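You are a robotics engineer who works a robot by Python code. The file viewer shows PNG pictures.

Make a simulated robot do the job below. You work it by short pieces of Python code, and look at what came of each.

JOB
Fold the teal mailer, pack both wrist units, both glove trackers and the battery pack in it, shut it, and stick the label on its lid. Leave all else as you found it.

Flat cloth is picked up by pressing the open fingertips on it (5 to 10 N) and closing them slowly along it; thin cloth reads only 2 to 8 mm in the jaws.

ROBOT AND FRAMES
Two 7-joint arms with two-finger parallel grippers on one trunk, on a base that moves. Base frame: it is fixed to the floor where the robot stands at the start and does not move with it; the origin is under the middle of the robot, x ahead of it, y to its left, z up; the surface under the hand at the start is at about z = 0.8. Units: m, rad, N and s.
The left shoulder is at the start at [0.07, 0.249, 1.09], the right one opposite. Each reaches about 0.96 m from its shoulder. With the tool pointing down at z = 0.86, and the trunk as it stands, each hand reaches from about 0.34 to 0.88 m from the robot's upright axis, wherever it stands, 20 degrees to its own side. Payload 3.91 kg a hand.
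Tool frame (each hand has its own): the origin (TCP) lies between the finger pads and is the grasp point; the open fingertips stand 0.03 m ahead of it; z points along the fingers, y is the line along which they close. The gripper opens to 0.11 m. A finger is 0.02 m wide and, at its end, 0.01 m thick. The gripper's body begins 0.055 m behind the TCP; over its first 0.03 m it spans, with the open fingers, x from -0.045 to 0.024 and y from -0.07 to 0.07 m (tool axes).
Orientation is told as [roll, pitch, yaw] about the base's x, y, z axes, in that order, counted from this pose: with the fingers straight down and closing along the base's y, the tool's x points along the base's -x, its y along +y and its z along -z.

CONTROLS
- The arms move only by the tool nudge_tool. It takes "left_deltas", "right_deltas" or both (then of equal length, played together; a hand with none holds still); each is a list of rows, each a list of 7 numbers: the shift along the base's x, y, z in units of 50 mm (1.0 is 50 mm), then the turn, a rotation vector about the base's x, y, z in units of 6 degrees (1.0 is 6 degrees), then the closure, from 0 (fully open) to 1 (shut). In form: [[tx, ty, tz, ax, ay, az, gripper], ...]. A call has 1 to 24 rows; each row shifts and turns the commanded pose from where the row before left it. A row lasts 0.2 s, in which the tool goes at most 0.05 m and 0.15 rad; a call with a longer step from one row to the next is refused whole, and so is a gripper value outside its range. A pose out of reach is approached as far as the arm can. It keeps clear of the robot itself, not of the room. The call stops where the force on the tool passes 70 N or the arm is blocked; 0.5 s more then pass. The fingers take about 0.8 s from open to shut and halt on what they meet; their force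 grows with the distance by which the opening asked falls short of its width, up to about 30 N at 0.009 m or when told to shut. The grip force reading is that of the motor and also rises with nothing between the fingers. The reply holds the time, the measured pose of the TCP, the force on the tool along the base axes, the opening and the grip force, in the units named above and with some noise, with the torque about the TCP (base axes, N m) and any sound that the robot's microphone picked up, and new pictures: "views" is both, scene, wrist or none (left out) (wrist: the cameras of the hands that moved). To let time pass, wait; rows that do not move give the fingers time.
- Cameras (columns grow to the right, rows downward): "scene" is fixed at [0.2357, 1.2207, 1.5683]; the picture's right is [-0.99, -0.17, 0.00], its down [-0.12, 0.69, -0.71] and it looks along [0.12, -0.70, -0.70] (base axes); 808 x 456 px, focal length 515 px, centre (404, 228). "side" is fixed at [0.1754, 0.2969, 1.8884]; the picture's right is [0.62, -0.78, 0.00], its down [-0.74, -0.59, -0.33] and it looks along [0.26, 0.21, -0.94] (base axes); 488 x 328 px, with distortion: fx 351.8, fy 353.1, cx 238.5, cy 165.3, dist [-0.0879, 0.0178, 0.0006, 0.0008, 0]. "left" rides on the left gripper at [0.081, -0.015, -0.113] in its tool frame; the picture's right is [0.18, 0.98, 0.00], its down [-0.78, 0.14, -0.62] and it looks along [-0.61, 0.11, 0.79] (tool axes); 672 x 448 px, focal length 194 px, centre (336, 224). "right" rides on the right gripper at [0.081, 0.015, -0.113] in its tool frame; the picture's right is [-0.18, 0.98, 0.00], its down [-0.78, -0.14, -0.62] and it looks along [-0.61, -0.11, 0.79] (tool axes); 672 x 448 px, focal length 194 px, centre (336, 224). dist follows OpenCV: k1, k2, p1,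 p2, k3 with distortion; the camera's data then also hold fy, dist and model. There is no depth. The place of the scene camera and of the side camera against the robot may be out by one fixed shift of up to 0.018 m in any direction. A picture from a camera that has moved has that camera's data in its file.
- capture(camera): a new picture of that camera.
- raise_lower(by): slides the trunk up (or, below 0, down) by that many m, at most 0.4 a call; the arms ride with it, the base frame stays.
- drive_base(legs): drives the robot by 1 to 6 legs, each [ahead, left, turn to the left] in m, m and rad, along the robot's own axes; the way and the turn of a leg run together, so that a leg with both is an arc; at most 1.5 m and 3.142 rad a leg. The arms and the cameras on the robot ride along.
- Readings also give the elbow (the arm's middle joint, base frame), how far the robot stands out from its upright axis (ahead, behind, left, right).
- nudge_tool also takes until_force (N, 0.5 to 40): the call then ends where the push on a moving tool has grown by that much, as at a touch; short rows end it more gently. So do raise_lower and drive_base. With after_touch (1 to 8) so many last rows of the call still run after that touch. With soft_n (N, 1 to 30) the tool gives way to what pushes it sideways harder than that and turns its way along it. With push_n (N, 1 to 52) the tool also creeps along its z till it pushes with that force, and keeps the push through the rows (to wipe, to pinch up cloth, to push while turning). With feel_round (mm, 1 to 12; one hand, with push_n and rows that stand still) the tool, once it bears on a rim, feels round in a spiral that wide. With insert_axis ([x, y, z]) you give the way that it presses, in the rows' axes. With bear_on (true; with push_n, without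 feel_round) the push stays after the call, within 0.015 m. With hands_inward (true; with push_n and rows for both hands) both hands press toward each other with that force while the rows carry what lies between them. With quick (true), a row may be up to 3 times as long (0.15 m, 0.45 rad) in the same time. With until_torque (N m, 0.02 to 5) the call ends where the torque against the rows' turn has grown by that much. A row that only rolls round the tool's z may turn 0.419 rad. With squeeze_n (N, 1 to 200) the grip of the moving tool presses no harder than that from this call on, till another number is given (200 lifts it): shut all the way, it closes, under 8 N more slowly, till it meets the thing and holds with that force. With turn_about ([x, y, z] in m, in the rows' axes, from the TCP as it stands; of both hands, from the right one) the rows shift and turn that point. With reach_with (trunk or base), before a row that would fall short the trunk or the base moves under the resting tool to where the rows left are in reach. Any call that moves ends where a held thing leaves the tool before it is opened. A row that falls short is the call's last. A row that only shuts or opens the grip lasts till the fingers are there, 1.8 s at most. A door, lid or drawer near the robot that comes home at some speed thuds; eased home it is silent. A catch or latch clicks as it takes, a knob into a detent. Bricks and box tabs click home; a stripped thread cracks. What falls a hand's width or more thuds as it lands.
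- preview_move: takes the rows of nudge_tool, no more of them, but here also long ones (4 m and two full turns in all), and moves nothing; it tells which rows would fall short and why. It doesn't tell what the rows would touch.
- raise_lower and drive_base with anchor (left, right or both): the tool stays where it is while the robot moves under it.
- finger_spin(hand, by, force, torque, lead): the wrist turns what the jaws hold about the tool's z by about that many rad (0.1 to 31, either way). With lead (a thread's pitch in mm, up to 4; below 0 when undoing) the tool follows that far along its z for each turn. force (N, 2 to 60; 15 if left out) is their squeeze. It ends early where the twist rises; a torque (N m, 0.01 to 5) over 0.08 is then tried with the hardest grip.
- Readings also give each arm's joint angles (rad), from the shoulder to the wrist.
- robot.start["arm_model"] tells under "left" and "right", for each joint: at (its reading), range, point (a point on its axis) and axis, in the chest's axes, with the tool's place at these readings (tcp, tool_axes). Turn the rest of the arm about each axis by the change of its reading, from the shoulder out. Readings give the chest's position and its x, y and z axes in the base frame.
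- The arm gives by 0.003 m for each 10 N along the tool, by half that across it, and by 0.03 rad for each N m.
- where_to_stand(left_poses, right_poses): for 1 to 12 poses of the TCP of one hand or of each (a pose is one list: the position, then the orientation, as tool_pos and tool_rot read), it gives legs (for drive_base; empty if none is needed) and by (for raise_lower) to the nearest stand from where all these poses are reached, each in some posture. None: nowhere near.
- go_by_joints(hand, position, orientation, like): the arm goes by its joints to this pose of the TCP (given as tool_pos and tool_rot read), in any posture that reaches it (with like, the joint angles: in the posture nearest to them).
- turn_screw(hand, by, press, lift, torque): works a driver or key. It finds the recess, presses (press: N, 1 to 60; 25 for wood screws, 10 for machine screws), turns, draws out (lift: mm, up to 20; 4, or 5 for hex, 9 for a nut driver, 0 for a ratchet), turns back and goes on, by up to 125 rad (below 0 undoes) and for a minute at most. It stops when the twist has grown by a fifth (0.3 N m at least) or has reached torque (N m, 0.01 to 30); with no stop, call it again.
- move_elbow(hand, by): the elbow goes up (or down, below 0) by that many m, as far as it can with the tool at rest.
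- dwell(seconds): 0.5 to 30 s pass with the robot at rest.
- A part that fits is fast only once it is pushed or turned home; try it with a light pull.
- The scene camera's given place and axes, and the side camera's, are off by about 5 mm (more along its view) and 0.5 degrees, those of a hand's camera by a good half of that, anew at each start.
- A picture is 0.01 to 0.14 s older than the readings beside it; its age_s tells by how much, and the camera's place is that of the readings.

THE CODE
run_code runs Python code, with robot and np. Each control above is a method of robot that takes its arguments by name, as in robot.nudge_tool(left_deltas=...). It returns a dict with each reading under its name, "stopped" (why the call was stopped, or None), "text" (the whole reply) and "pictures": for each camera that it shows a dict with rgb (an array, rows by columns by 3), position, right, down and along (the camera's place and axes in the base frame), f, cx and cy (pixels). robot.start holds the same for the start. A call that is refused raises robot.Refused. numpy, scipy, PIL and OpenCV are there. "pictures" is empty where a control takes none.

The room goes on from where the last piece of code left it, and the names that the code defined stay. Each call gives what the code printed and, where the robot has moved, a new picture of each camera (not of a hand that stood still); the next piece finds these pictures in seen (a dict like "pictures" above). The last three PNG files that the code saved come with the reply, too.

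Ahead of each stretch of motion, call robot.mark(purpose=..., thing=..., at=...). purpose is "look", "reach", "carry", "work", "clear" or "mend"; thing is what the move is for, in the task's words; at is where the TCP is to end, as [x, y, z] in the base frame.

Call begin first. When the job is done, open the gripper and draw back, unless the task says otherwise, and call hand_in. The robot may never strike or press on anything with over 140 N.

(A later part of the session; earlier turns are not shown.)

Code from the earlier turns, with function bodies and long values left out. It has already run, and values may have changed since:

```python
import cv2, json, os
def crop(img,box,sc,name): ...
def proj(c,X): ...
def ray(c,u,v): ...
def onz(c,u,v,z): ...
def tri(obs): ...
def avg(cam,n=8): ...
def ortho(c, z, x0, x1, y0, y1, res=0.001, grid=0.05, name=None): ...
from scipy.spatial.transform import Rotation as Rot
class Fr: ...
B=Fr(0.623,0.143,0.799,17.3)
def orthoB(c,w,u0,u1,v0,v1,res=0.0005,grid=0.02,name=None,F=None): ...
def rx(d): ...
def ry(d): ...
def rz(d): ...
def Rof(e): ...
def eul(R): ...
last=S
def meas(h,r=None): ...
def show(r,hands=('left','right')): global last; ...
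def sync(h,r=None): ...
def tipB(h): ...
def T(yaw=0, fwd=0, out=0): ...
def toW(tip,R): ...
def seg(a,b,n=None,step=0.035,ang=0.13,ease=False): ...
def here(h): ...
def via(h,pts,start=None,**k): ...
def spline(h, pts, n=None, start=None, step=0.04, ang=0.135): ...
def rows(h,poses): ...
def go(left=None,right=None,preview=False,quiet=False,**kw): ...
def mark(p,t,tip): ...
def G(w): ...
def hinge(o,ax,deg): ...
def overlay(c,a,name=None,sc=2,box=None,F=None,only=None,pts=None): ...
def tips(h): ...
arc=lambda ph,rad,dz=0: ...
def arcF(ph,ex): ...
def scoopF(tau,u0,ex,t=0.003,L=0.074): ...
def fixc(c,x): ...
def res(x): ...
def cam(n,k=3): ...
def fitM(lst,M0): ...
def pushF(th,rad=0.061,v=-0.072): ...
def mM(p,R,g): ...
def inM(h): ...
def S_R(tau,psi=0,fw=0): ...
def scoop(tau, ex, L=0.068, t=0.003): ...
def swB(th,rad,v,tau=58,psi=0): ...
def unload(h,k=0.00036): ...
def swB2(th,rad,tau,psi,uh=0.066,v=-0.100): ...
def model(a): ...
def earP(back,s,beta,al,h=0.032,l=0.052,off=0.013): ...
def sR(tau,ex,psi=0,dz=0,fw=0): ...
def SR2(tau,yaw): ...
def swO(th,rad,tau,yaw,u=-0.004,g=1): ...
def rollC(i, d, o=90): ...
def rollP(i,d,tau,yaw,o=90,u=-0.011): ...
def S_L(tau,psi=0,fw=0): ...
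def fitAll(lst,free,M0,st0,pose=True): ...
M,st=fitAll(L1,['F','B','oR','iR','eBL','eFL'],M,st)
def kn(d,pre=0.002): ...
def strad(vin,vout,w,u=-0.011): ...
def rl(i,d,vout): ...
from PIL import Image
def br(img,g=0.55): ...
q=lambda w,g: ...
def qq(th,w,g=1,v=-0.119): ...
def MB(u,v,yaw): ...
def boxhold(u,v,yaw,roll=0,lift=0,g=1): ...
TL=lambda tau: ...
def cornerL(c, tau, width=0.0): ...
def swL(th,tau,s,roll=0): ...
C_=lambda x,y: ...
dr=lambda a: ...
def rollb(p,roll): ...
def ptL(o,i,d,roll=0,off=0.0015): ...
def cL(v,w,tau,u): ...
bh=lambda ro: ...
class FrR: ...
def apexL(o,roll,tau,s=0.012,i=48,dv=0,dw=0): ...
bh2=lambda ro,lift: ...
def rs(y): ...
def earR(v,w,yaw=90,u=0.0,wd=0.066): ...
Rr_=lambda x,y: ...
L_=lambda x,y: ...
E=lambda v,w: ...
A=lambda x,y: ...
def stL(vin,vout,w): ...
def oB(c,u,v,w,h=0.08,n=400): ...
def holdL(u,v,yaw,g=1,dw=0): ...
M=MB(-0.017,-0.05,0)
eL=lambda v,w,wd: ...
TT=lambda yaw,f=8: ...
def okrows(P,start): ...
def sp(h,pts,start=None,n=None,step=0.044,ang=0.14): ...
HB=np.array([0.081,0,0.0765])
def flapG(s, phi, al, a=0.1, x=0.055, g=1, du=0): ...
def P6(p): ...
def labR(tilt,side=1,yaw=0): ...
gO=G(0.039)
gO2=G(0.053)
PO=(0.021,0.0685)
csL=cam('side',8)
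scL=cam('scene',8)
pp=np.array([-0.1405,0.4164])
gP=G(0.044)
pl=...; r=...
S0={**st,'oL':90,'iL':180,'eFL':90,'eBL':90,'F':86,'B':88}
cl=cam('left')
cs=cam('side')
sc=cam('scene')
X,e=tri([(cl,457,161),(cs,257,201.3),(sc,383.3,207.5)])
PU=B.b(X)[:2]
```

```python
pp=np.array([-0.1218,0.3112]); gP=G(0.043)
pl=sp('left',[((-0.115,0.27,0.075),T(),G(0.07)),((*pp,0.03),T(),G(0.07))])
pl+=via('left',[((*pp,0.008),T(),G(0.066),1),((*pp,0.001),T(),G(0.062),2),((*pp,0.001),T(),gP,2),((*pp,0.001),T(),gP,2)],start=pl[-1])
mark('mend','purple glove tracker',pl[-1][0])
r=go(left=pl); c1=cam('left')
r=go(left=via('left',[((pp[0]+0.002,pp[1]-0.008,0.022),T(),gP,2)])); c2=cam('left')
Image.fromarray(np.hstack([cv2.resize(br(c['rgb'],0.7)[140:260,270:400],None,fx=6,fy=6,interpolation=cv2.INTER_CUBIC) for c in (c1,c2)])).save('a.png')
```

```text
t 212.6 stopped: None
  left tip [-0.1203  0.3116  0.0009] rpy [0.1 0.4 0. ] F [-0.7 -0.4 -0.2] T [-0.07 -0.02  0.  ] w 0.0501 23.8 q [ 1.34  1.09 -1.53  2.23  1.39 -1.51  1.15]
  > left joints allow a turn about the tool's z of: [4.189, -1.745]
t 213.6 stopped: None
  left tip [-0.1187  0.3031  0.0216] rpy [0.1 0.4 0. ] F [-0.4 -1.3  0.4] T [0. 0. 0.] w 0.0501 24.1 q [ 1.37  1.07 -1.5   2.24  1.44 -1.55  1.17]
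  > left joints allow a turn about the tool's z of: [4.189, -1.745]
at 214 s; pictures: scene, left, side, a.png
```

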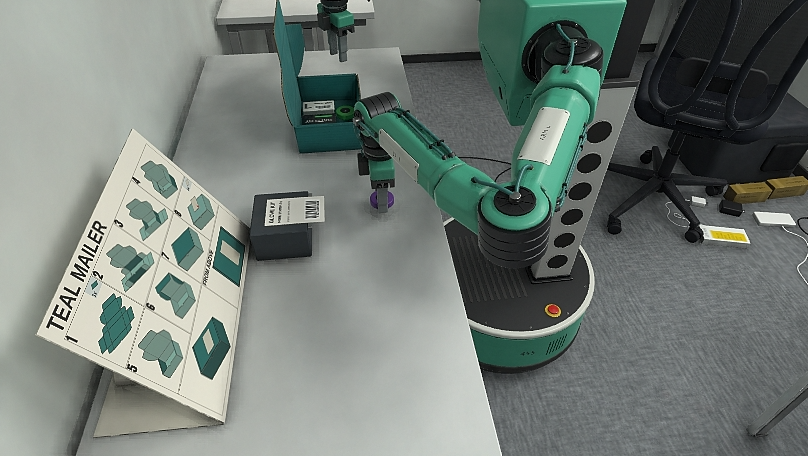

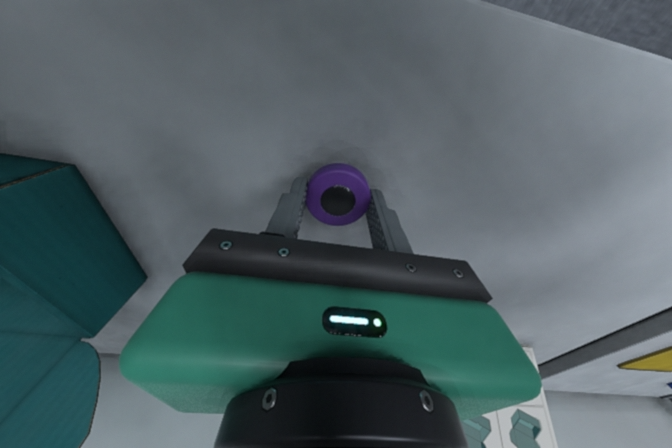

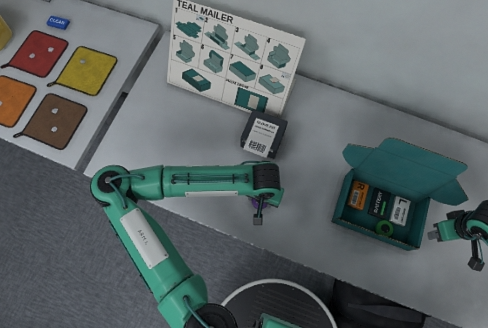

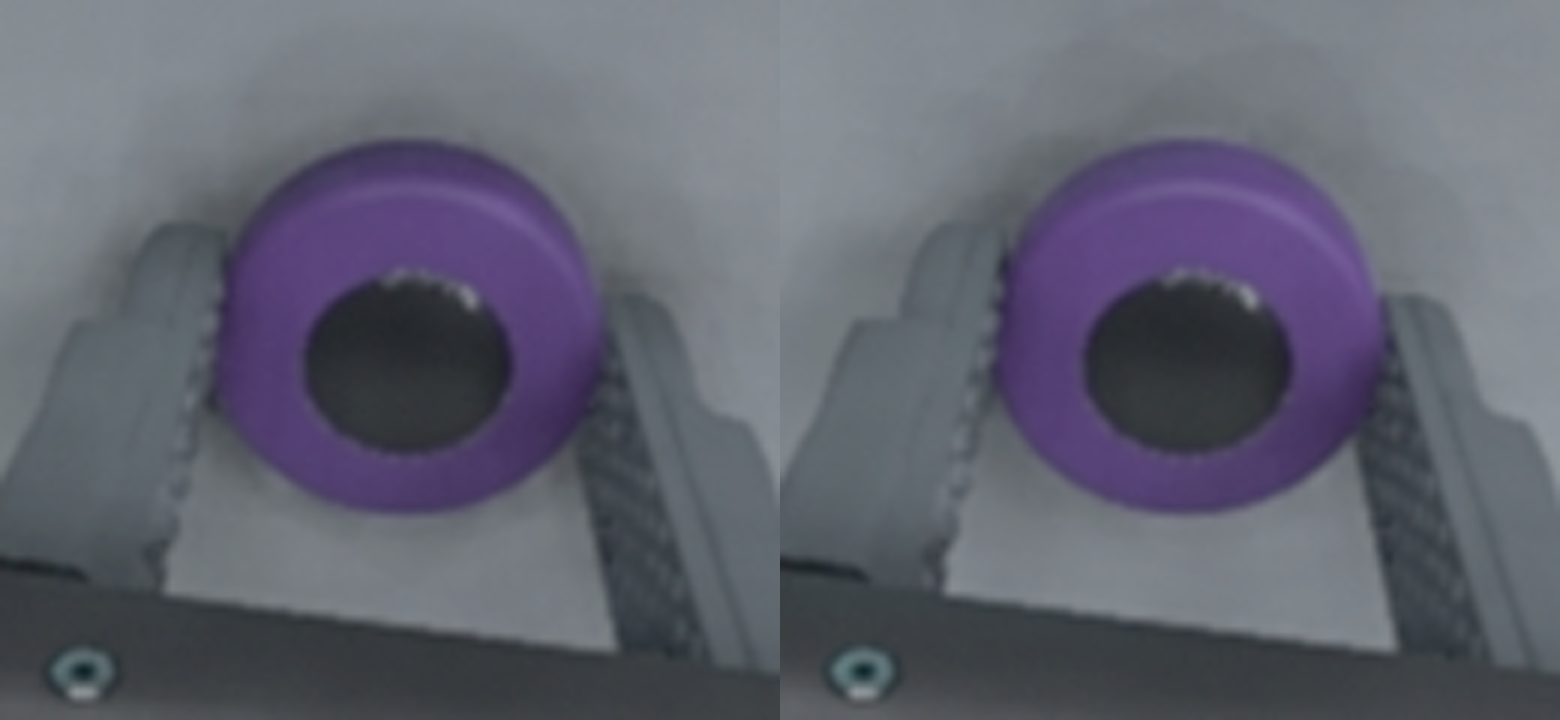

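```python
PP=(-0.0415,0.038)
pl=sp('left',[((-0.10,0.21,0.035),T(),gP),((-0.08,0.135,0.088),T(),gP),((-0.066,0.05,0.095),T(),gP),((-0.060,-0.005,0.088),T(),gP),mM((*PP,0.06),T(),gP)],step=0.03)
pl+=via('left',[(*mM((*PP,0.016),T(),gP),2),(*mM((*PP,0.005),T(),gP),2),(*mM((*PP,0.005),T(),G(0.059)),1),(*mM((*PP,0.005),T(),G(0.059)),1)],start=pl[-1])
mark('carry','purple glove tracker',pl[-1][0])
r=go(left=pl)
```

```text
t 218.4 stopped: None
  left tip [-0.0567 -0.0126  0.0064] rpy [ 0.2  0.1 -0.2] F [ 0.3 -0.5  0.8] T [-0.02  0.01  0.02] w 0.0589 0.1 q [ 1.43  0.21 -1.57  1.73  1.43 -1.57  1.52]
  > left joints allow a turn about the tool's z of: [4.538, -1.571]
at 218 s; pictures: scene, left, side
```

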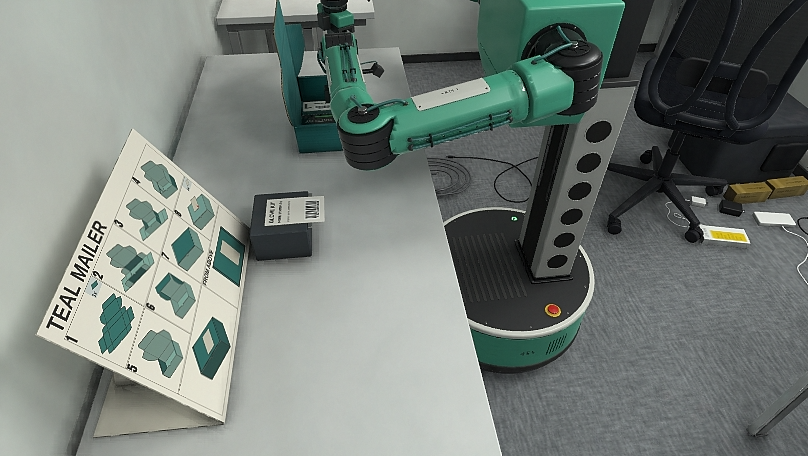

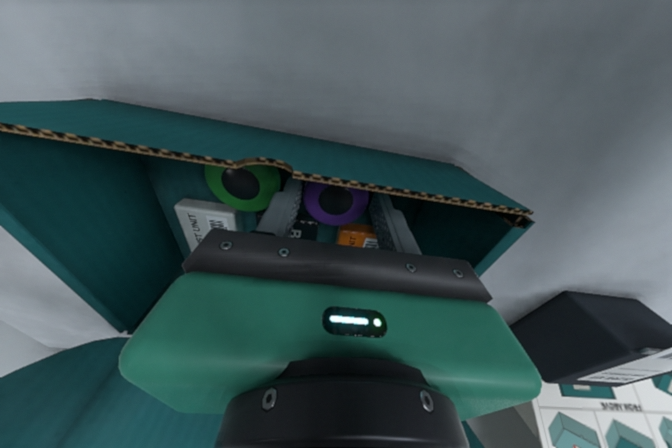

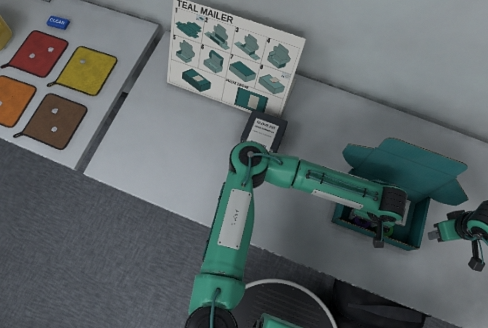

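```python
LL=0.153
def tuckG(phi,beta,t=0.036,vtip=-0.089,g=1,tilt=10,du=0,s=-1):
    th=phi-beta; e=np.array([-np.cos(np.radians(th)),0,np.sin(np.radians(th))])
    p=HB+[du,0,0]+LL*np.array([-np.cos(np.radians(phi)),0,np.sin(np.radians(phi))])+t*e+[0,vtip,0]
    a=np.radians(tilt); z=np.array([0,-s,0])*np.cos(a)+e*np.sin(a); x=-e*np.cos(a)+np.array([0,-s,0])*np.sin(a)
    return mM(p,np.c_[x,np.cross(z,x),z],g)
def sh(P,dw): return [(np.array(p[0])-[0,0,dw],p[1],p[2]) for p in P]
for D in (0.13,0.18):
    l0=sh([here('left')],-D)[0]; r0=sh([here('right')],-D)[0]
    A_l=sp('left',[mM((-0.01,0.12,0.215),T(-35),G(0.045)),mM((0.05,0.165,0.24),T(-72),G(0.04)),flapG(1,94,0,a=0.155,g=G(0.04))],start=l0)
    A_r=sp('right',[flapG(-1,94,46,a=0.155,g=G(0.045))],start=r0)
    Bl=[flapG(1,94,0)]+[flapG(1,94-14*k,98*k) for k in (.25,.5,.75,1)]+[flapG(1,p,96) for p in (68,55,42)]+[flapG(1,42,92,a=0.15)]
    Br=[flapG(-1,94,46)]+[flapG(-1,94-14*k,46+52*k) for k in (.25,.5,.75,1)]+[flapG(-1,p,96) for p in (68,55,42)]+[flapG(-1,42,92,a=0.15)]
    Er=seg(Br[-1],tuckG(48,0,vtip=-0.15),n=5)+[tuckG(48,0),tuckG(46,33),tuckG(42,66),tuckG(34,100),tuckG(19,97)]
    al=[A_l[i] for i in (3,7,-1)]; ar=[A_r[-1]]*3
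    print(D); go(left=sh(al+Bl,D),right=sh(ar+Br+Er,D),preview=True)
```

```text
0.13
22 rows; right hand would fall short: row 11, 13, 14, 15, 16, 17, 18, 19, 20, 21 (row 11: joint 5 at its end (1 is at the shoulder); short by 0.006 m and 0.035 rad; another posture of the arm reaches the last pose; with reach_with the robot looks for a place from which the rows are in reach)
0.18
22 rows; right hand would fall short: row 11, 12, 13, 14, 15, 16, 17, 18, 19, 20, 21 (row 11: joint 5 at its end (1 is at the shoulder); short by 0.015 m and 0.105 rad; another posture of the arm reaches the last pose; with reach_with the robot looks for a place from which the rows are in reach)
at 218 s; pictures: scene, side
```

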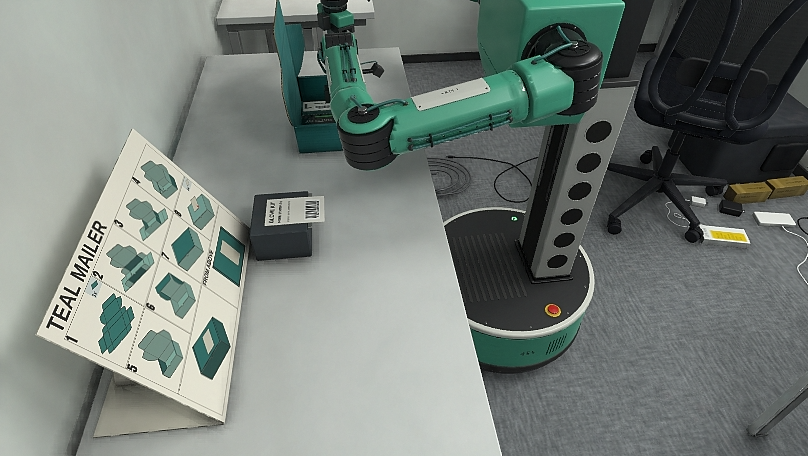

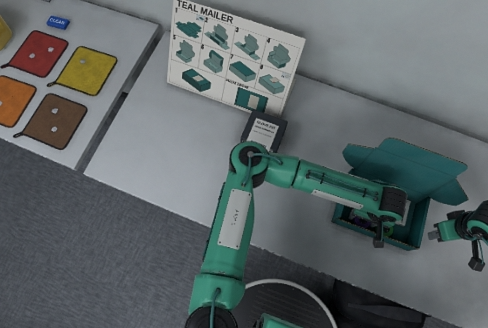

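```python
AM=robot.start['arm_model']
def fk(h,q):
    m=AM[h]; R=np.eye(3); t=np.zeros(3); P=[];Ax=[]
    for i in range(7):
        p=np.array(m['point'][i]); a=np.array(m['axis'][i]); a=a/np.linalg.norm(a)
        P.append(R@p+t); Ax.append(R@a)
        Ri=Rot.from_rotvec(a*(q[i]-m['at'][i])).as_matrix(); t=t+R@(p-Ri@p); R=R@Ri
    return R@np.array(m['tcp'])+t, R@np.array(m['tool_axes']).T, np.array(P), np.array(Ax)
print([k for k in last if 'chest' in k])
CP=np.array(last['chest position']); CA=np.array(last['chest axes']).T
for h in ('left','right'):
    p,R,P,_=fk(h,last[h+'_joint angles']); pm,Rm=meas(h); print(CP+CA@p-pm, Rot.from_matrix(CA@R@Rm.T).magnitude(), B.b(CP+CA@P[3]),B.b(np.array(last[h+'_elbow'])))
def track(h,poses,q0,D=0,back=0,verbose=True):
    q=np.array(q0,float); lo,hi=np.array(AM[h]['range']).T; out=[]; cp=CP+[0,0,D]-back*B.R[:,0]
    for ps in poses:
        x,R=toW(ps[0],ps[1]); x=CA.T@(x-cp); R=CA.T@R
        for it in range(80):
            p,Rc,P,Ax=fk(h,q); e=np.r_[x-p,0.3*Rot.from_matrix(R@Rc.T).as_rotvec()]
            J=np.r_[np.cross(Ax,p-P).T,0.3*Ax.T]
            Ji=J.T@np.linalg.inv(J@J.T+1e-4*np.eye(6))
            g=-(np.maximum(0,q-(hi-0.35))-np.maximum(0,lo+0.35-q))
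            dq=Ji@e+(np.eye(7)-Ji@J)@(0.3*g); dq*=min(1,0.1/np.abs(dq).max()); q=np.clip(q+dq,lo,hi)
            if np.linalg.norm(e)<1e-4 and it>3: break
        out.append((q.copy(),np.linalg.norm(e),B.b(cp+CA@P[3])))
    return out
def rep(o,idx=None):
    for i,(q,e,el) in enumerate(o):
        if idx is None or i in idx: print(i,q.round(2),round(e,4),el.round(2))
def dense(P,s0):
    out=[];idx=[];a=s0
    for b in P: out+=seg(a,b,step=0.04,ang=0.2); idx.append(len(out)-1); a=b
    return out,idx
D=0.13
for h,s in (('right',-1),('left',1)):
    a0=46 if s<0 else 0
    K=[flapG(s,94,a0,a=0.155),flapG(s,94,a0),flapG(s,80,98),flapG(s,55,96),flapG(s,42,94),flapG(s,42,92,a=0.15),tuckG(48,0,vtip=s*0.15,s=s),tuckG(48,0,vtip=s*0.089,s=s),tuckG(44,50,vtip=s*0.089,s=s),tuckG(34,100,vtip=s*0.089,s=s),tuckG(19,97,vtip=s*0.089,s=s)]
    Pd,idx=dense(K,sh([here(h)],-D)[0]); print(h); rep(track(h,Pd,last[h+'_joint angles'],D),idx)
```

```text
['chest position', 'chest axes']
[-0.0038 -0.0039  0.0009] 0.004795076620309288 [-0.0991  0.3521  0.2338] [-0.0973  0.3574  0.2318]
[-0.0032 -0.0059  0.0016] 0.004909892124364699 [-0.2387 -0.524   0.272 ] [-0.2348 -0.5181  0.2769]
right
2 [ 1.55  0.78 -1.45  1.69 -1.52  1.72 -2.99] 0.0 [-0.19 -0.48  0.41]
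4 [ 1.48  0.79 -1.5   1.71 -1.58  1.64 -2.99] 0.0 [-0.19 -0.48  0.39]
9 [ 1.43  0.82 -1.5   2.   -1.83  1.52 -1.82] 0.0 [-0.2  -0.49  0.38]
12 [ 1.29  0.92 -1.63  2.31 -2.49  1.41 -1.55] 0.0 [-0.24 -0.52  0.34]
14 [ 1.56  0.84 -2.17  2.37 -2.86  1.35 -1.16] 0.0116 [-0.21 -0.5   0.4 ]
16 [ 1.68  0.84 -2.24  2.5  -2.86  1.43 -1.13] 0.0001 [-0.21 -0.5   0.43]
27 [ 1.53  1.13 -2.13  1.67 -2.86 -1.27 -2.99] 0.0 [-0.3  -0.57  0.4 ]
29 [ 1.47  1.07 -2.05  1.74 -2.84 -1.13 -3.  ] 0.0025 [-0.28 -0.55  0.39]
34 [ 0.96  1.05 -1.39  1.61 -2.86 -1.31 -3.  ] 0.2808 [-0.31 -0.55  0.29]
40 [ 0.69  0.61 -0.59  0.98 -2.86 -2.01 -3.  ] 0.5416 [-0.26 -0.43  0.17]
42 [ 0.76  0.58 -0.77  0.84 -2.86 -2.01 -3.  ] 0.6051 [-0.24 -0.42  0.18]
left
7 [ 1.57  0.4  -1.49  1.44  1.62 -1.68 -0.53] 0.0 [-0.11  0.43  0.42]
9 [ 1.5   0.41 -1.53  1.46  1.57 -1.61 -0.52] 0.0 [-0.12  0.43  0.4 ]
18 [ 1.45  0.38 -1.53  1.82  1.29 -1.57  1.57] 0.0 [-0.11  0.42  0.38]
21 [ 1.41  0.39 -1.73  2.11  0.72 -1.58  1.89] 0.0 [-0.12  0.42  0.36]
23 [ 1.36  0.35 -1.89  2.16  0.39 -1.65  2.  ] 0.0 [-0.12  0.41  0.33]
25 [ 1.42  0.32 -1.89  2.28  0.47 -1.76  2.04] 0.0 [-0.11  0.4   0.36]
36 [ 1.68  0.73 -2.38  1.8  -2.4  -1.03  2.92] 0.0 [-0.18  0.55  0.44]
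38 [ 1.64  0.62 -2.32  1.8  -2.3  -0.95  2.85] 0.0 [-0.16  0.51  0.43]
43 [ 1.55  0.67 -2.21  1.81 -2.57 -0.79  2.09] 0.0 [-0.17  0.53  0.4 ]
49 [ 1.5   0.69 -2.2   1.84 -2.58 -0.59  1.01] 0.0 [-0.17  0.53  0.39]
51 [ 1.4   0.69 -2.18  1.82 -2.55 -0.55  0.7 ] 0.0 [-0.18  0.53  0.36]
at 218 s; pictures: none, as the robot has not moved
```

```python
def margin(h,o):
    lo,hi=np.array(AM[h]['range']).T; Q=np.array([x[0] for x in o]); m=np.minimum(Q-lo,hi-Q); j=np.unravel_index(m.argmin(),m.shape)
    return 'minmargin %.2f j%d @%d err %.3f'%(m.min(),j[1]+1,j[0],max(x[1] for x in o))
def KK(h,s):
    a0=50 if s<0 else 0
    K=[flapG(s,94,a0,a=0.155),flapG(s,94,a0),flapG(s,80,98),flapG(s,55,96),flapG(s,42,94),flapG(s,42,92,a=0.15)]
    if s>0: K+=[tuckG(48,0,vtip=s*0.15,s=s),tuckG(48,0,vtip=s*0.089,s=s),tuckG(44,50,vtip=s*0.089,s=s),tuckG(34,100,vtip=s*0.089,s=s),tuckG(19,97,vtip=s*0.089,s=s),tuckG(19,92,vtip=s*0.14,s=s)]
    else: K+=[mM((-0.04,-0.16,0.2),T(0,20),1),mM((-0.05,-0.0,0.14),T(0,10),1),mM((-0.06,-0.0,0.078),T(0,0),1)]
    return K
for back in (0,0.06,0.12):
  for D in (0.06,0.10,0.14):
    res=[]
    for h,s in (('right',-1),('left',1)):
        s0=here(h); s0=(s0[0]+[-back,0,D],s0[1],s0[2])
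        Pd,idx=dense(KK(h,s),s0); o=track(h,Pd,last[h+'_joint angles'],D,back); res.append(h+' '+margin(h,o)+' j5 %.2f'%o[idx[4]][0][4])
    for sd in (1,-1):
        Q=[((-0.06,0.33,0.10),labR(14,sd),1),((0.015,0.366,0.076),labR(12,sd),1),((-0.06,0.366,0.10),labR(12,sd),1),((-0.06,-0.06,0.095),labR(12,sd),1),((-0.10,-0.06,0.09),labR(12,sd),1)]
        Pq,iq=dense(Q,Pd[-1]); o2=track('left',Pq,o[-1][0],D,back); res.append('lab%d '%sd+margin('left',o2))
    print(back,D,' | '.join(res))
```

```text
0 0.06 right minmargin 0.00 j4 @15 err 0.033 j5 -2.72 | left minmargin 0.00 j7 @36 err 0.000 j5 0.62 | lab1 minmargin 0.00 j5 @17 err 0.258 | lab-1 minmargin 0.05 j4 @10 err 0.000
0 0.1 right minmargin 0.00 j4 @16 err 0.014 j5 -2.84 | left minmargin 0.05 j7 @36 err 0.000 j5 0.49 | lab1 minmargin 0.00 j2 @18 err 0.236 | lab-1 minmargin 0.13 j4 @10 err 0.000
0 0.14 right minmargin 0.00 j5 @14 err 0.019 j5 -2.86 | left minmargin 0.09 j7 @36 err 0.000 j5 0.36 | lab1 minmargin 0.00 j2 @19 err 0.217 | lab-1 minmargin 0.22 j4 @10 err 0.000
0.06 0.06 right minmargin 0.00 j7 @4 err 0.015 j5 -2.66 | left minmargin 0.00 j7 @36 err 0.012 j5 0.63 | lab1 minmargin 0.00 j5 @10 err 0.265 | lab-1 minmargin 0.17 j6 @28 err 0.000
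0.06 0.1 right minmargin 0.00 j7 @3 err 0.013 j5 -2.77 | left minmargin 0.00 j7 @36 err 0.004 j5 0.50 | lab1 minmargin 0.00 j5 @17 err 0.254 | lab-1 minmargin 0.23 j6 @28 err 0.000
0.06 0.14 right minmargin 0.00 j7 @3 err 0.012 j5 -2.86 | left minmargin 0.00 j7 @36 err 0.000 j5 0.39 | lab1 minmargin 0.00 j2 @18 err 0.251 | lab-1 minmargin 0.28 j6 @28 err 0.000
0.12 0.06 right minmargin 0.00 j7 @4 err 0.059 j5 -2.61 | left minmargin 0.00 j7 @36 err 0.032 j5 0.64 | lab1 minmargin 0.00 j5 @9 err 0.255 | lab-1 minmargin 0.25 j6 @28 err 0.000
0.12 0.1 right minmargin 0.00 j7 @4 err 0.057 j5 -2.70 | left minmargin 0.00 j7 @35 err 0.024 j5 0.53 | lab1 minmargin 0.00 j5 @17 err 0.270 | lab-1 minmargin 0.31 j6 @28 err 0.000
0.12 0.14 right minmargin 0.00 j7 @4 err 0.056 j5 -2.79 | left minmargin 0.00 j7 @36 err 0.018 j5 0.43 | lab1 minmargin 0.00 j2 @18 err 0.287 | lab-1 minmargin 0.33 j3 @0 err 0.000
at 218 s; pictures: none, as the robot has not moved
```

```python
D=0.12
def mixG(s,phi,alp,alo,**k): return (flapG(s,phi,alp,**k)[0],flapG(s,phi,alo,**k)[1],k.get('g',1))
l0=sh([here('left')],-D)[0]; r0=sh([here('right')],-D)[0]
Kl=[mM((-0.01,0.12,0.215),T(-35),G(0.045)),flapG(1,94,0,a=0.155),flapG(1,94,0),flapG(1,87,50),flapG(1,80,98),flapG(1,64,97),flapG(1,48,94),flapG(1,48,90,a=0.125,x=0.08)]
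Kr=[mixG(-1,94,40,53,a=0.155),mixG(-1,94,40,53,a=0.155),flapG(-1,94,53),flapG(-1,87,75),flapG(-1,80,98),flapG(-1,64,97),flapG(-1,48,94),flapG(-1,48,94)]
Kl+=seg(Kl[-1],tuckG(48,0,vtip=0.15,s=1),n=4)+[tuckG(48,0,vtip=0.089,s=1)]*3+[tuckG(44,50,vtip=0.089,s=1),tuckG(34,100,vtip=0.089,s=1),tuckG(19,97,vtip=0.089,s=1)]
x_=flapG(-1,48,92,a=0.12,x=0.083)
Kr+=[Kr[-1]]*5+[x_,(x_[0]+[0,-0.10,0.02],x_[1],0.7)]
go(left=sh(Kl,D),right=sh(Kr,D),preview=True);
Pd,idx=dense(Kr,r0); rep(track('right',Pd,last['right_joint angles'],D),idx[:7]+idx[-2:])
```

```text
18 rows; every row is in reach
2 [ 1.57  0.78 -1.46  1.67 -1.5   1.73 -2.89] 0.0 [-0.19 -0.48  0.41]
3 [ 1.59  0.78 -1.48  1.67 -1.49  1.72 -2.89] 0.0 [-0.19 -0.48  0.41]
5 [ 1.52  0.79 -1.52  1.72 -1.55  1.63 -2.85] 0.0 [-0.19 -0.48  0.39]
8 [ 1.51  0.82 -1.53  1.89 -1.66  1.56 -2.34] 0.0 [-0.2  -0.49  0.39]
11 [ 1.48  0.82 -1.53  2.01 -1.8   1.51 -1.81] 0.0 [-0.2  -0.49  0.38]
13 [ 1.41  0.9  -1.6   2.23 -2.19  1.42 -1.63] 0.0 [-0.23 -0.51  0.36]
15 [ 1.29  0.94 -1.72  2.37 -2.69  1.41 -1.49] 0.0 [-0.25 -0.52  0.33]
22 [ 1.34  0.94 -1.83  2.45 -2.75  1.44 -1.43] 0.0001 [-0.25 -0.52  0.34]
25 [ 1.42  1.3  -1.85  2.47 -2.68  1.18 -1.65] 0.0001 [-0.37 -0.59  0.38]
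at 218 s; pictures: scene, side
```

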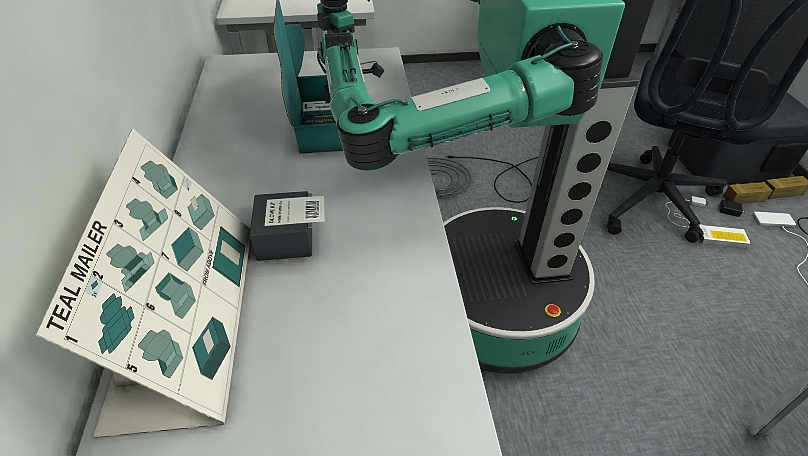

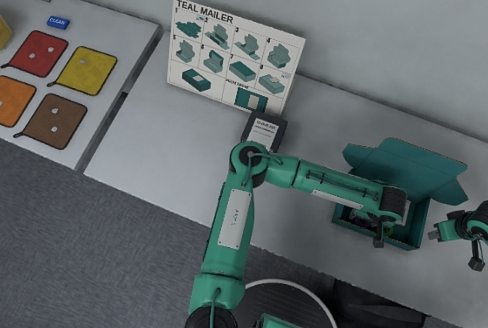

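```python
mark('clear','purple glove tracker',here('left')[0]+[0,0,D])
r=robot.raise_lower(by=D); show(r); sync('left',r); sync('right',r)
cl0=cam('left')
pl=sp('left',[mM((-0.025,0.085,0.195),T(-22),G(0.05)),mM((0.015,0.15,0.235),T(-55),G(0.042)),flapG(1,94,0,a=0.158,g=G(0.04))])
pr=sp('right',[mixG(-1,94,40,53,a=0.158,g=G(0.044))],n=6)
mark('reach','dust flaps of the mailer lid',flapG(1,94,0)[0])
r=go(left=pl,right=pr,preview=True)
if 'every row' in r['text']:
    r=go(left=pl,right=pr); cl=cam('left'); cr=cam('right'); S0['dR']=33
    overlay(cl,S0,'a.png',2,F=M,only=['F','B','lid','tuck','dL','dR','oL','oR']); overlay(cr,S0,'b.png',2,F=M,only=['F','B','lid','tuck','dL','dR','oL','oR'])
    Image.fromarray(br(cl0['rgb'],0.7)).resize((1344,896),Image.LANCZOS).save('c.png')
```

```text
t 220.3 stopped: None
  left tip [-0.0562 -0.0129  0.1241] rpy [ 0.2  0.2 -0.2] F [-0.1 -0.5 -0.1] T [ 0.01 -0.04 -0.02] w 0.0589 0.0 q [ 1.43  0.21 -1.57  1.73  1.43 -1.56  1.52]
  right tip [-0.0535 -0.2013  0.2334] rpy [-0.3 -0.3 27.7] F [-0.7 -0.5  0.9] T [ 0.   -0.02  0.01] w 0.0399 0.0 q [ 1.5   0.94 -1.36  2.06 -1.54  1.73 -2.51]
12 rows; every row is in reach
t 223.2 stopped: None
  left tip [0.0749 0.1177 0.2357] rpy [ -4.2  -0.2 -89.9] F [-0.7 -0.1  0.3] T [0.03 0.01 0.  ] w 0.0405 0.0 q [ 1.56  0.39 -1.44  1.46  1.61 -1.72 -0.5 ]
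  right tip [ 0.0385 -0.2041  0.2379] rpy [ 2.4  3.2 37.2] F [-0.  -0.1  0.1] T [-0.   -0.01  0.02] w 0.044 0.1 q [ 1.51  0.8  -1.36  1.7  -1.54  1.78 -2.88]
  > left joints allow a turn about the tool's z of: [2.443, -3.491]
  > right joints allow a turn about the tool's z of: [5.76, 0.0]
at 223 s; pictures: scene, right, left, side, a.png, b.png, c.png
```

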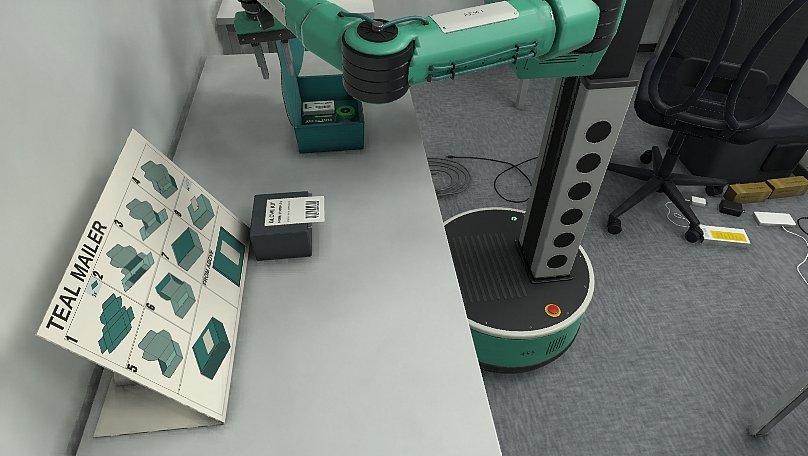

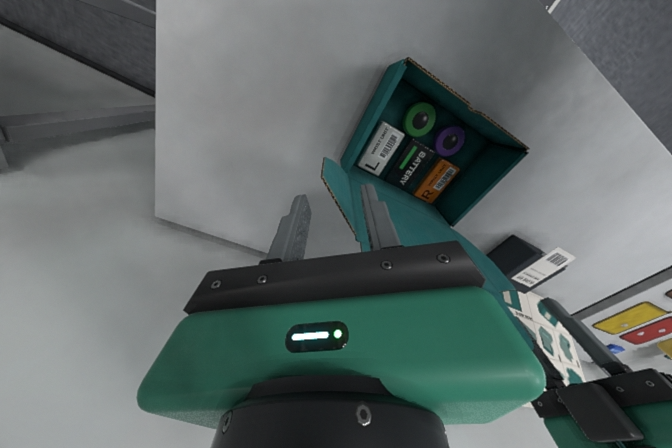

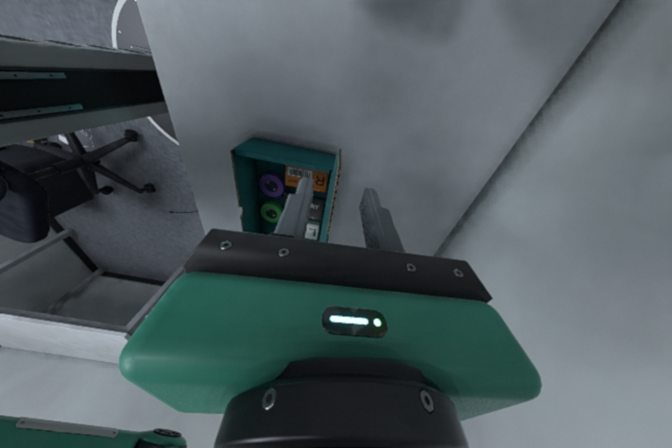

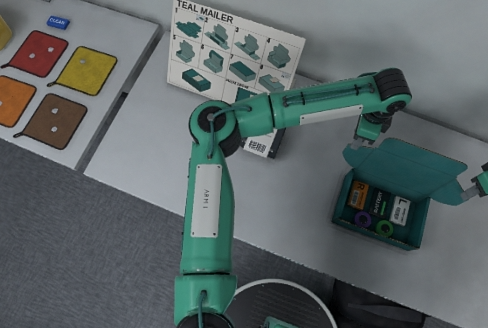

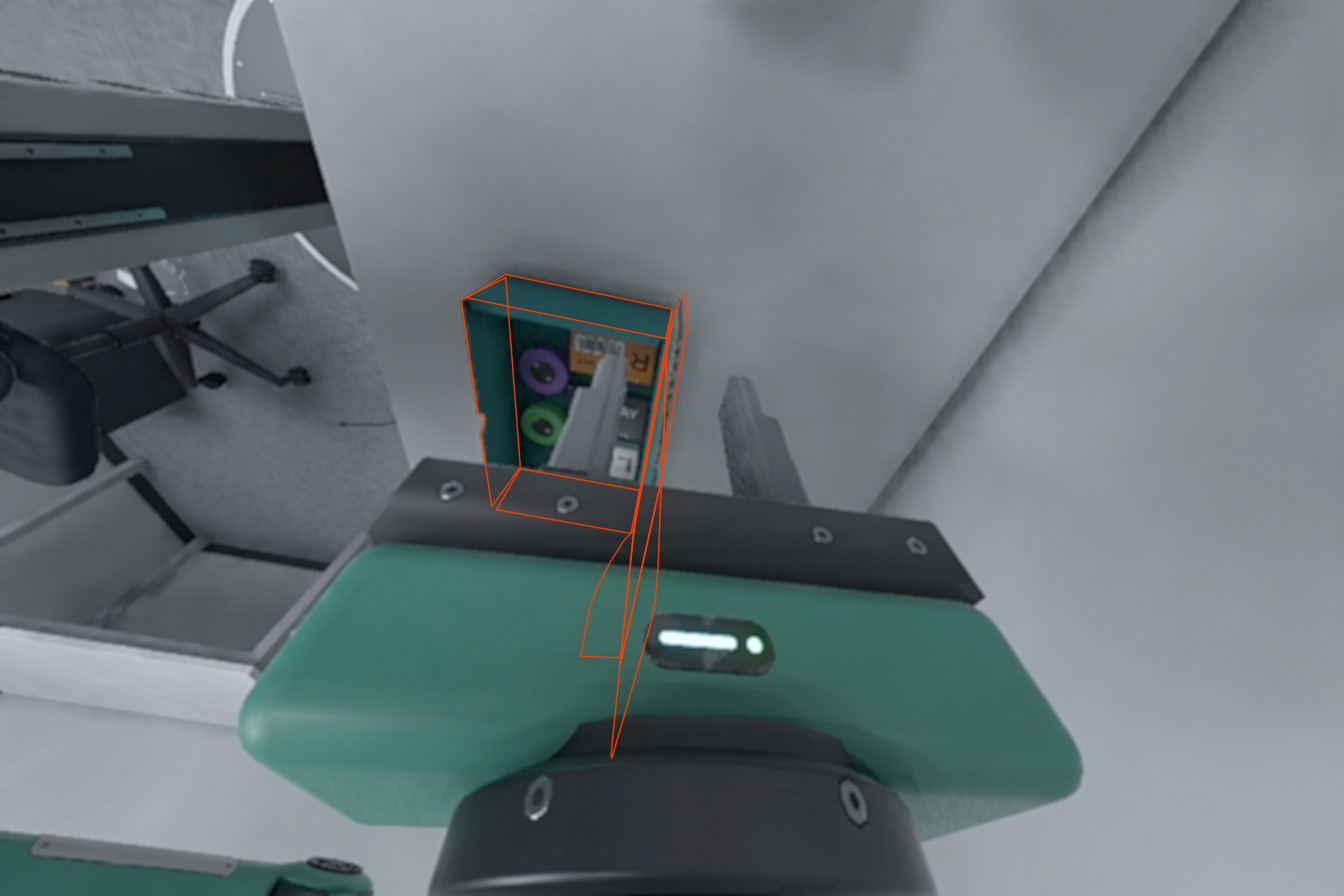

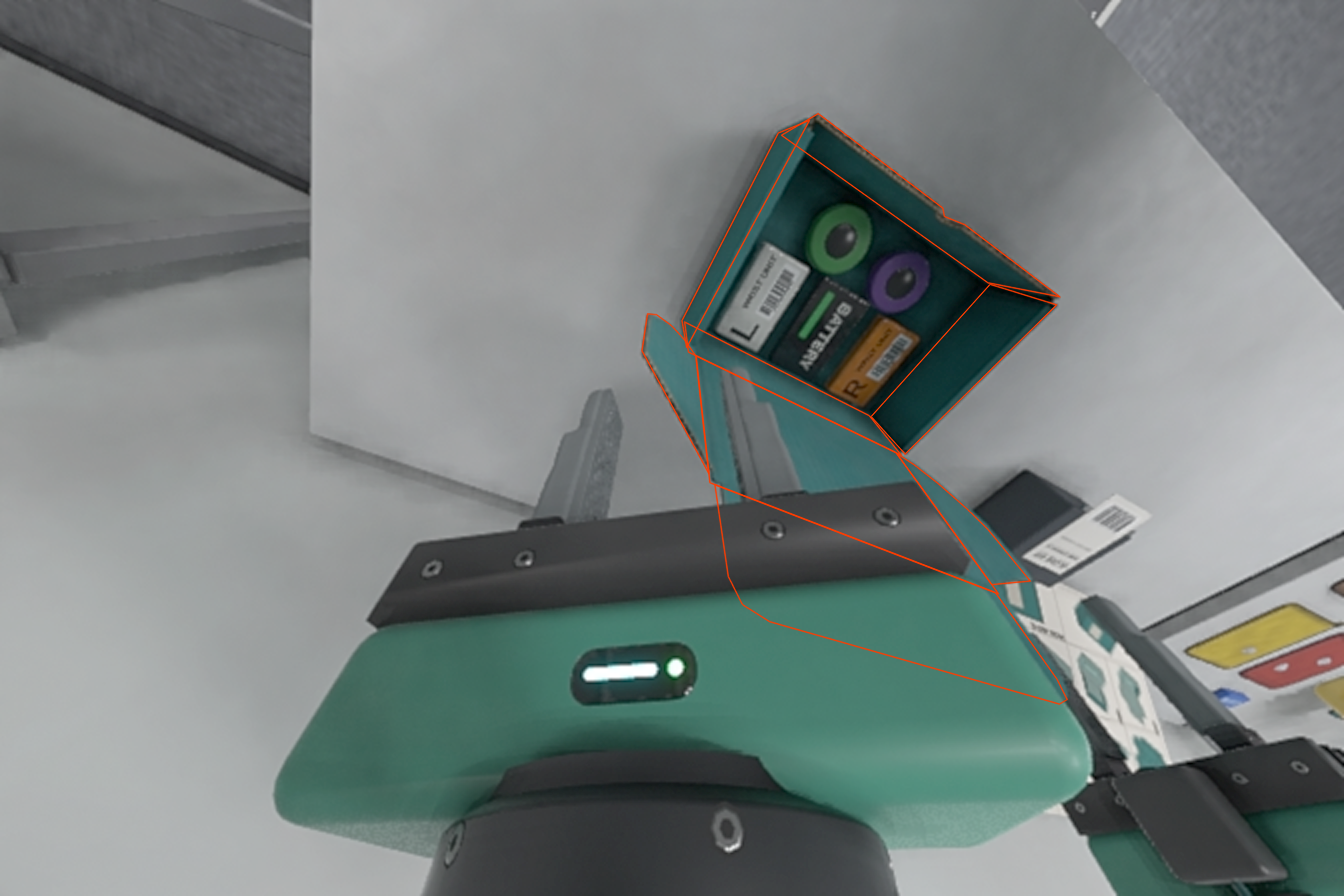

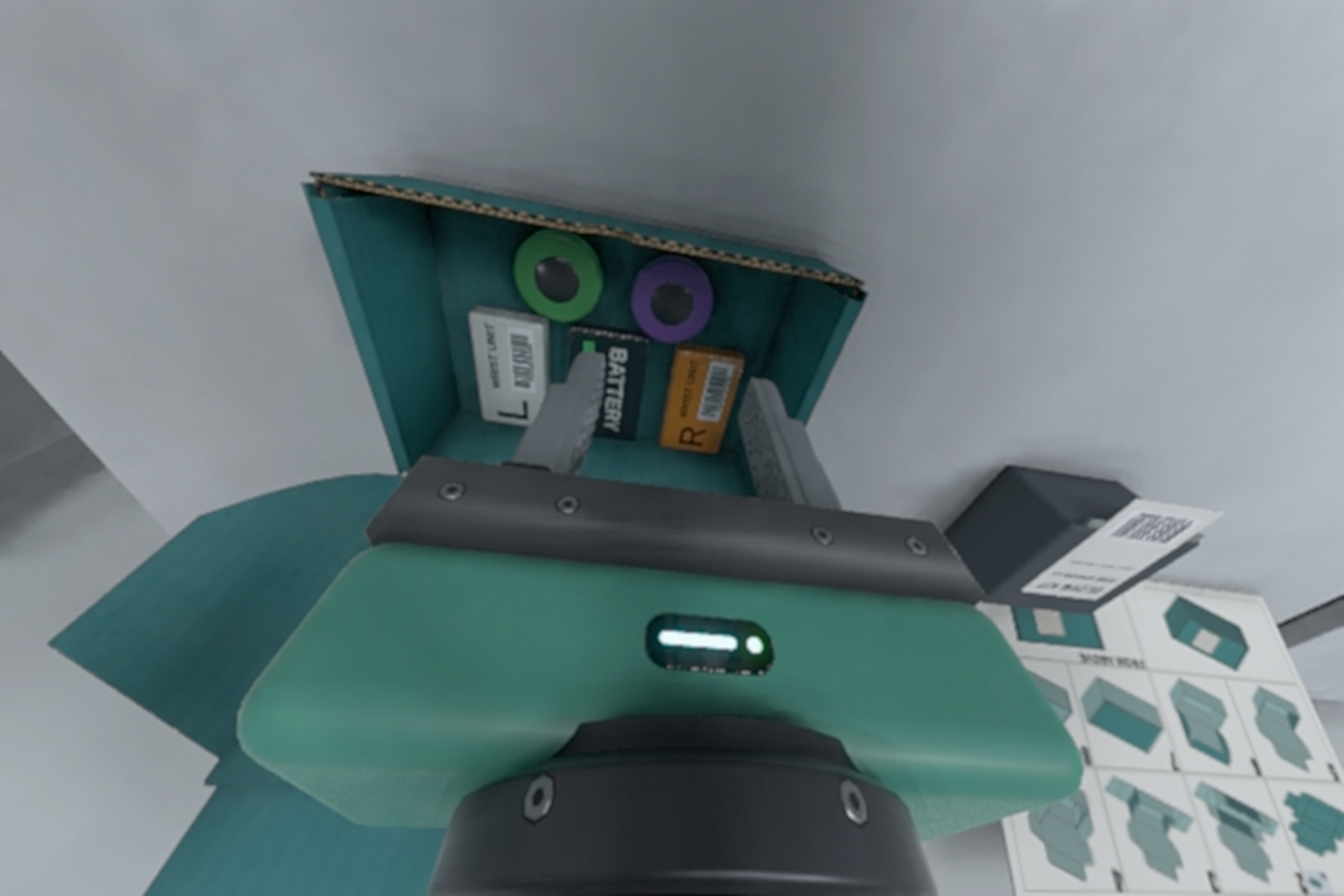

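```python
pl=[flapG(1,94,0,a=0.127,g=G(0.036)),flapG(1,94,0,a=0.10,g=G(0.03)),flapG(1,94,0,g=G(0.012)),flapG(1,94,0,g=1),flapG(1,94,0,g=1)]
pr=[mixG(-1,94,40,53,a=0.127,g=G(0.044)),mixG(-1,94,42,53,a=0.10,g=G(0.04)),mixG(-1,94,49,53,g=G(0.018)),flapG(-1,94,53,g=1),flapG(-1,94,53,g=1)]
mark('reach','dust flaps of the mailer lid',pl[-1][0])
r=go(left=pl,right=pr)
if not r['stopped'] and 0.001<r['left_gripper_width']<0.005 and 0.001<r['right_gripper_width']<0.005:
    ks=np.linspace(0,1,14)[1:]
    pl=[flapG(1,94-20*k**2,98*k) for k in ks]; pr=[flapG(-1,94-20*k**2,53+45*k) for k in ks]
    print(okrows(pl,here('left')),okrows(pr,here('right')))
    mark('work','dust flaps of the mailer lid',pl[-1][0])
    r=go(left=pl,right=pr)
cl=cam('left'); cr=cam('right'); S0.update(dL=98,dR=98,B=89,lid=17)
overlay(cl,S0,'a.png',2,F=M,only=['F','B','lid','tuck','dL','dR','oL','oR']); overlay(cr,S0,'b.png',2,F=M,only=['F','B','lid','tuck','dL','dR','oL','oR'])
```

```text
t 224.3 stopped: None
  left tip [0.0706 0.12   0.1778] rpy [ -4.   -0.1 -89.8] F [ 0.5 -0.1  0.7] T [-0.02 -0.12  0.  ] w 0.0023 29.7 q [ 1.49  0.41 -1.49  1.48  1.55 -1.64 -0.49]
  right tip [ 0.0274 -0.1946  0.1805] rpy [ 2.2  3.  37.4] F [-0.1  0.7  1.9] T [ 0.08 -0.04  0.04] w 0.0023 30.6 q [ 1.42  0.8  -1.4   1.75 -1.61  1.69 -2.85]
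  > left joints allow a turn about the tool's z of: [2.443, -3.491]
  > right joints allow a turn about the tool's z of: [5.76, 0.0]
True True
t 227.3 stopped: None
  left tip [-0.0173  0.0557  0.1594] rpy [ -2.2 -15.6   8.1] F [-0.2 -1.5  0.5] T [ 0.13  0.13 -0.12] w 0.0023 30.0 q [ 1.42  0.38 -1.52  1.93  1.16 -1.61  1.66]
  right tip [-0.018  -0.1533  0.1594] rpy [  2.1 -15.6  -8.1] F [-0.9  2.5  1.7] T [-0.09  0.12  0.14] w 0.0023 29.7 q [ 1.34  0.86 -1.41  2.12 -1.97  1.55 -1.77]
  > left joints allow a turn about the tool's z of: [4.712, -1.571]
  > right joints allow a turn about the tool's z of: [5.061, -1.222]
at 227 s; pictures: scene, right, left, side, a.png, b.png
```

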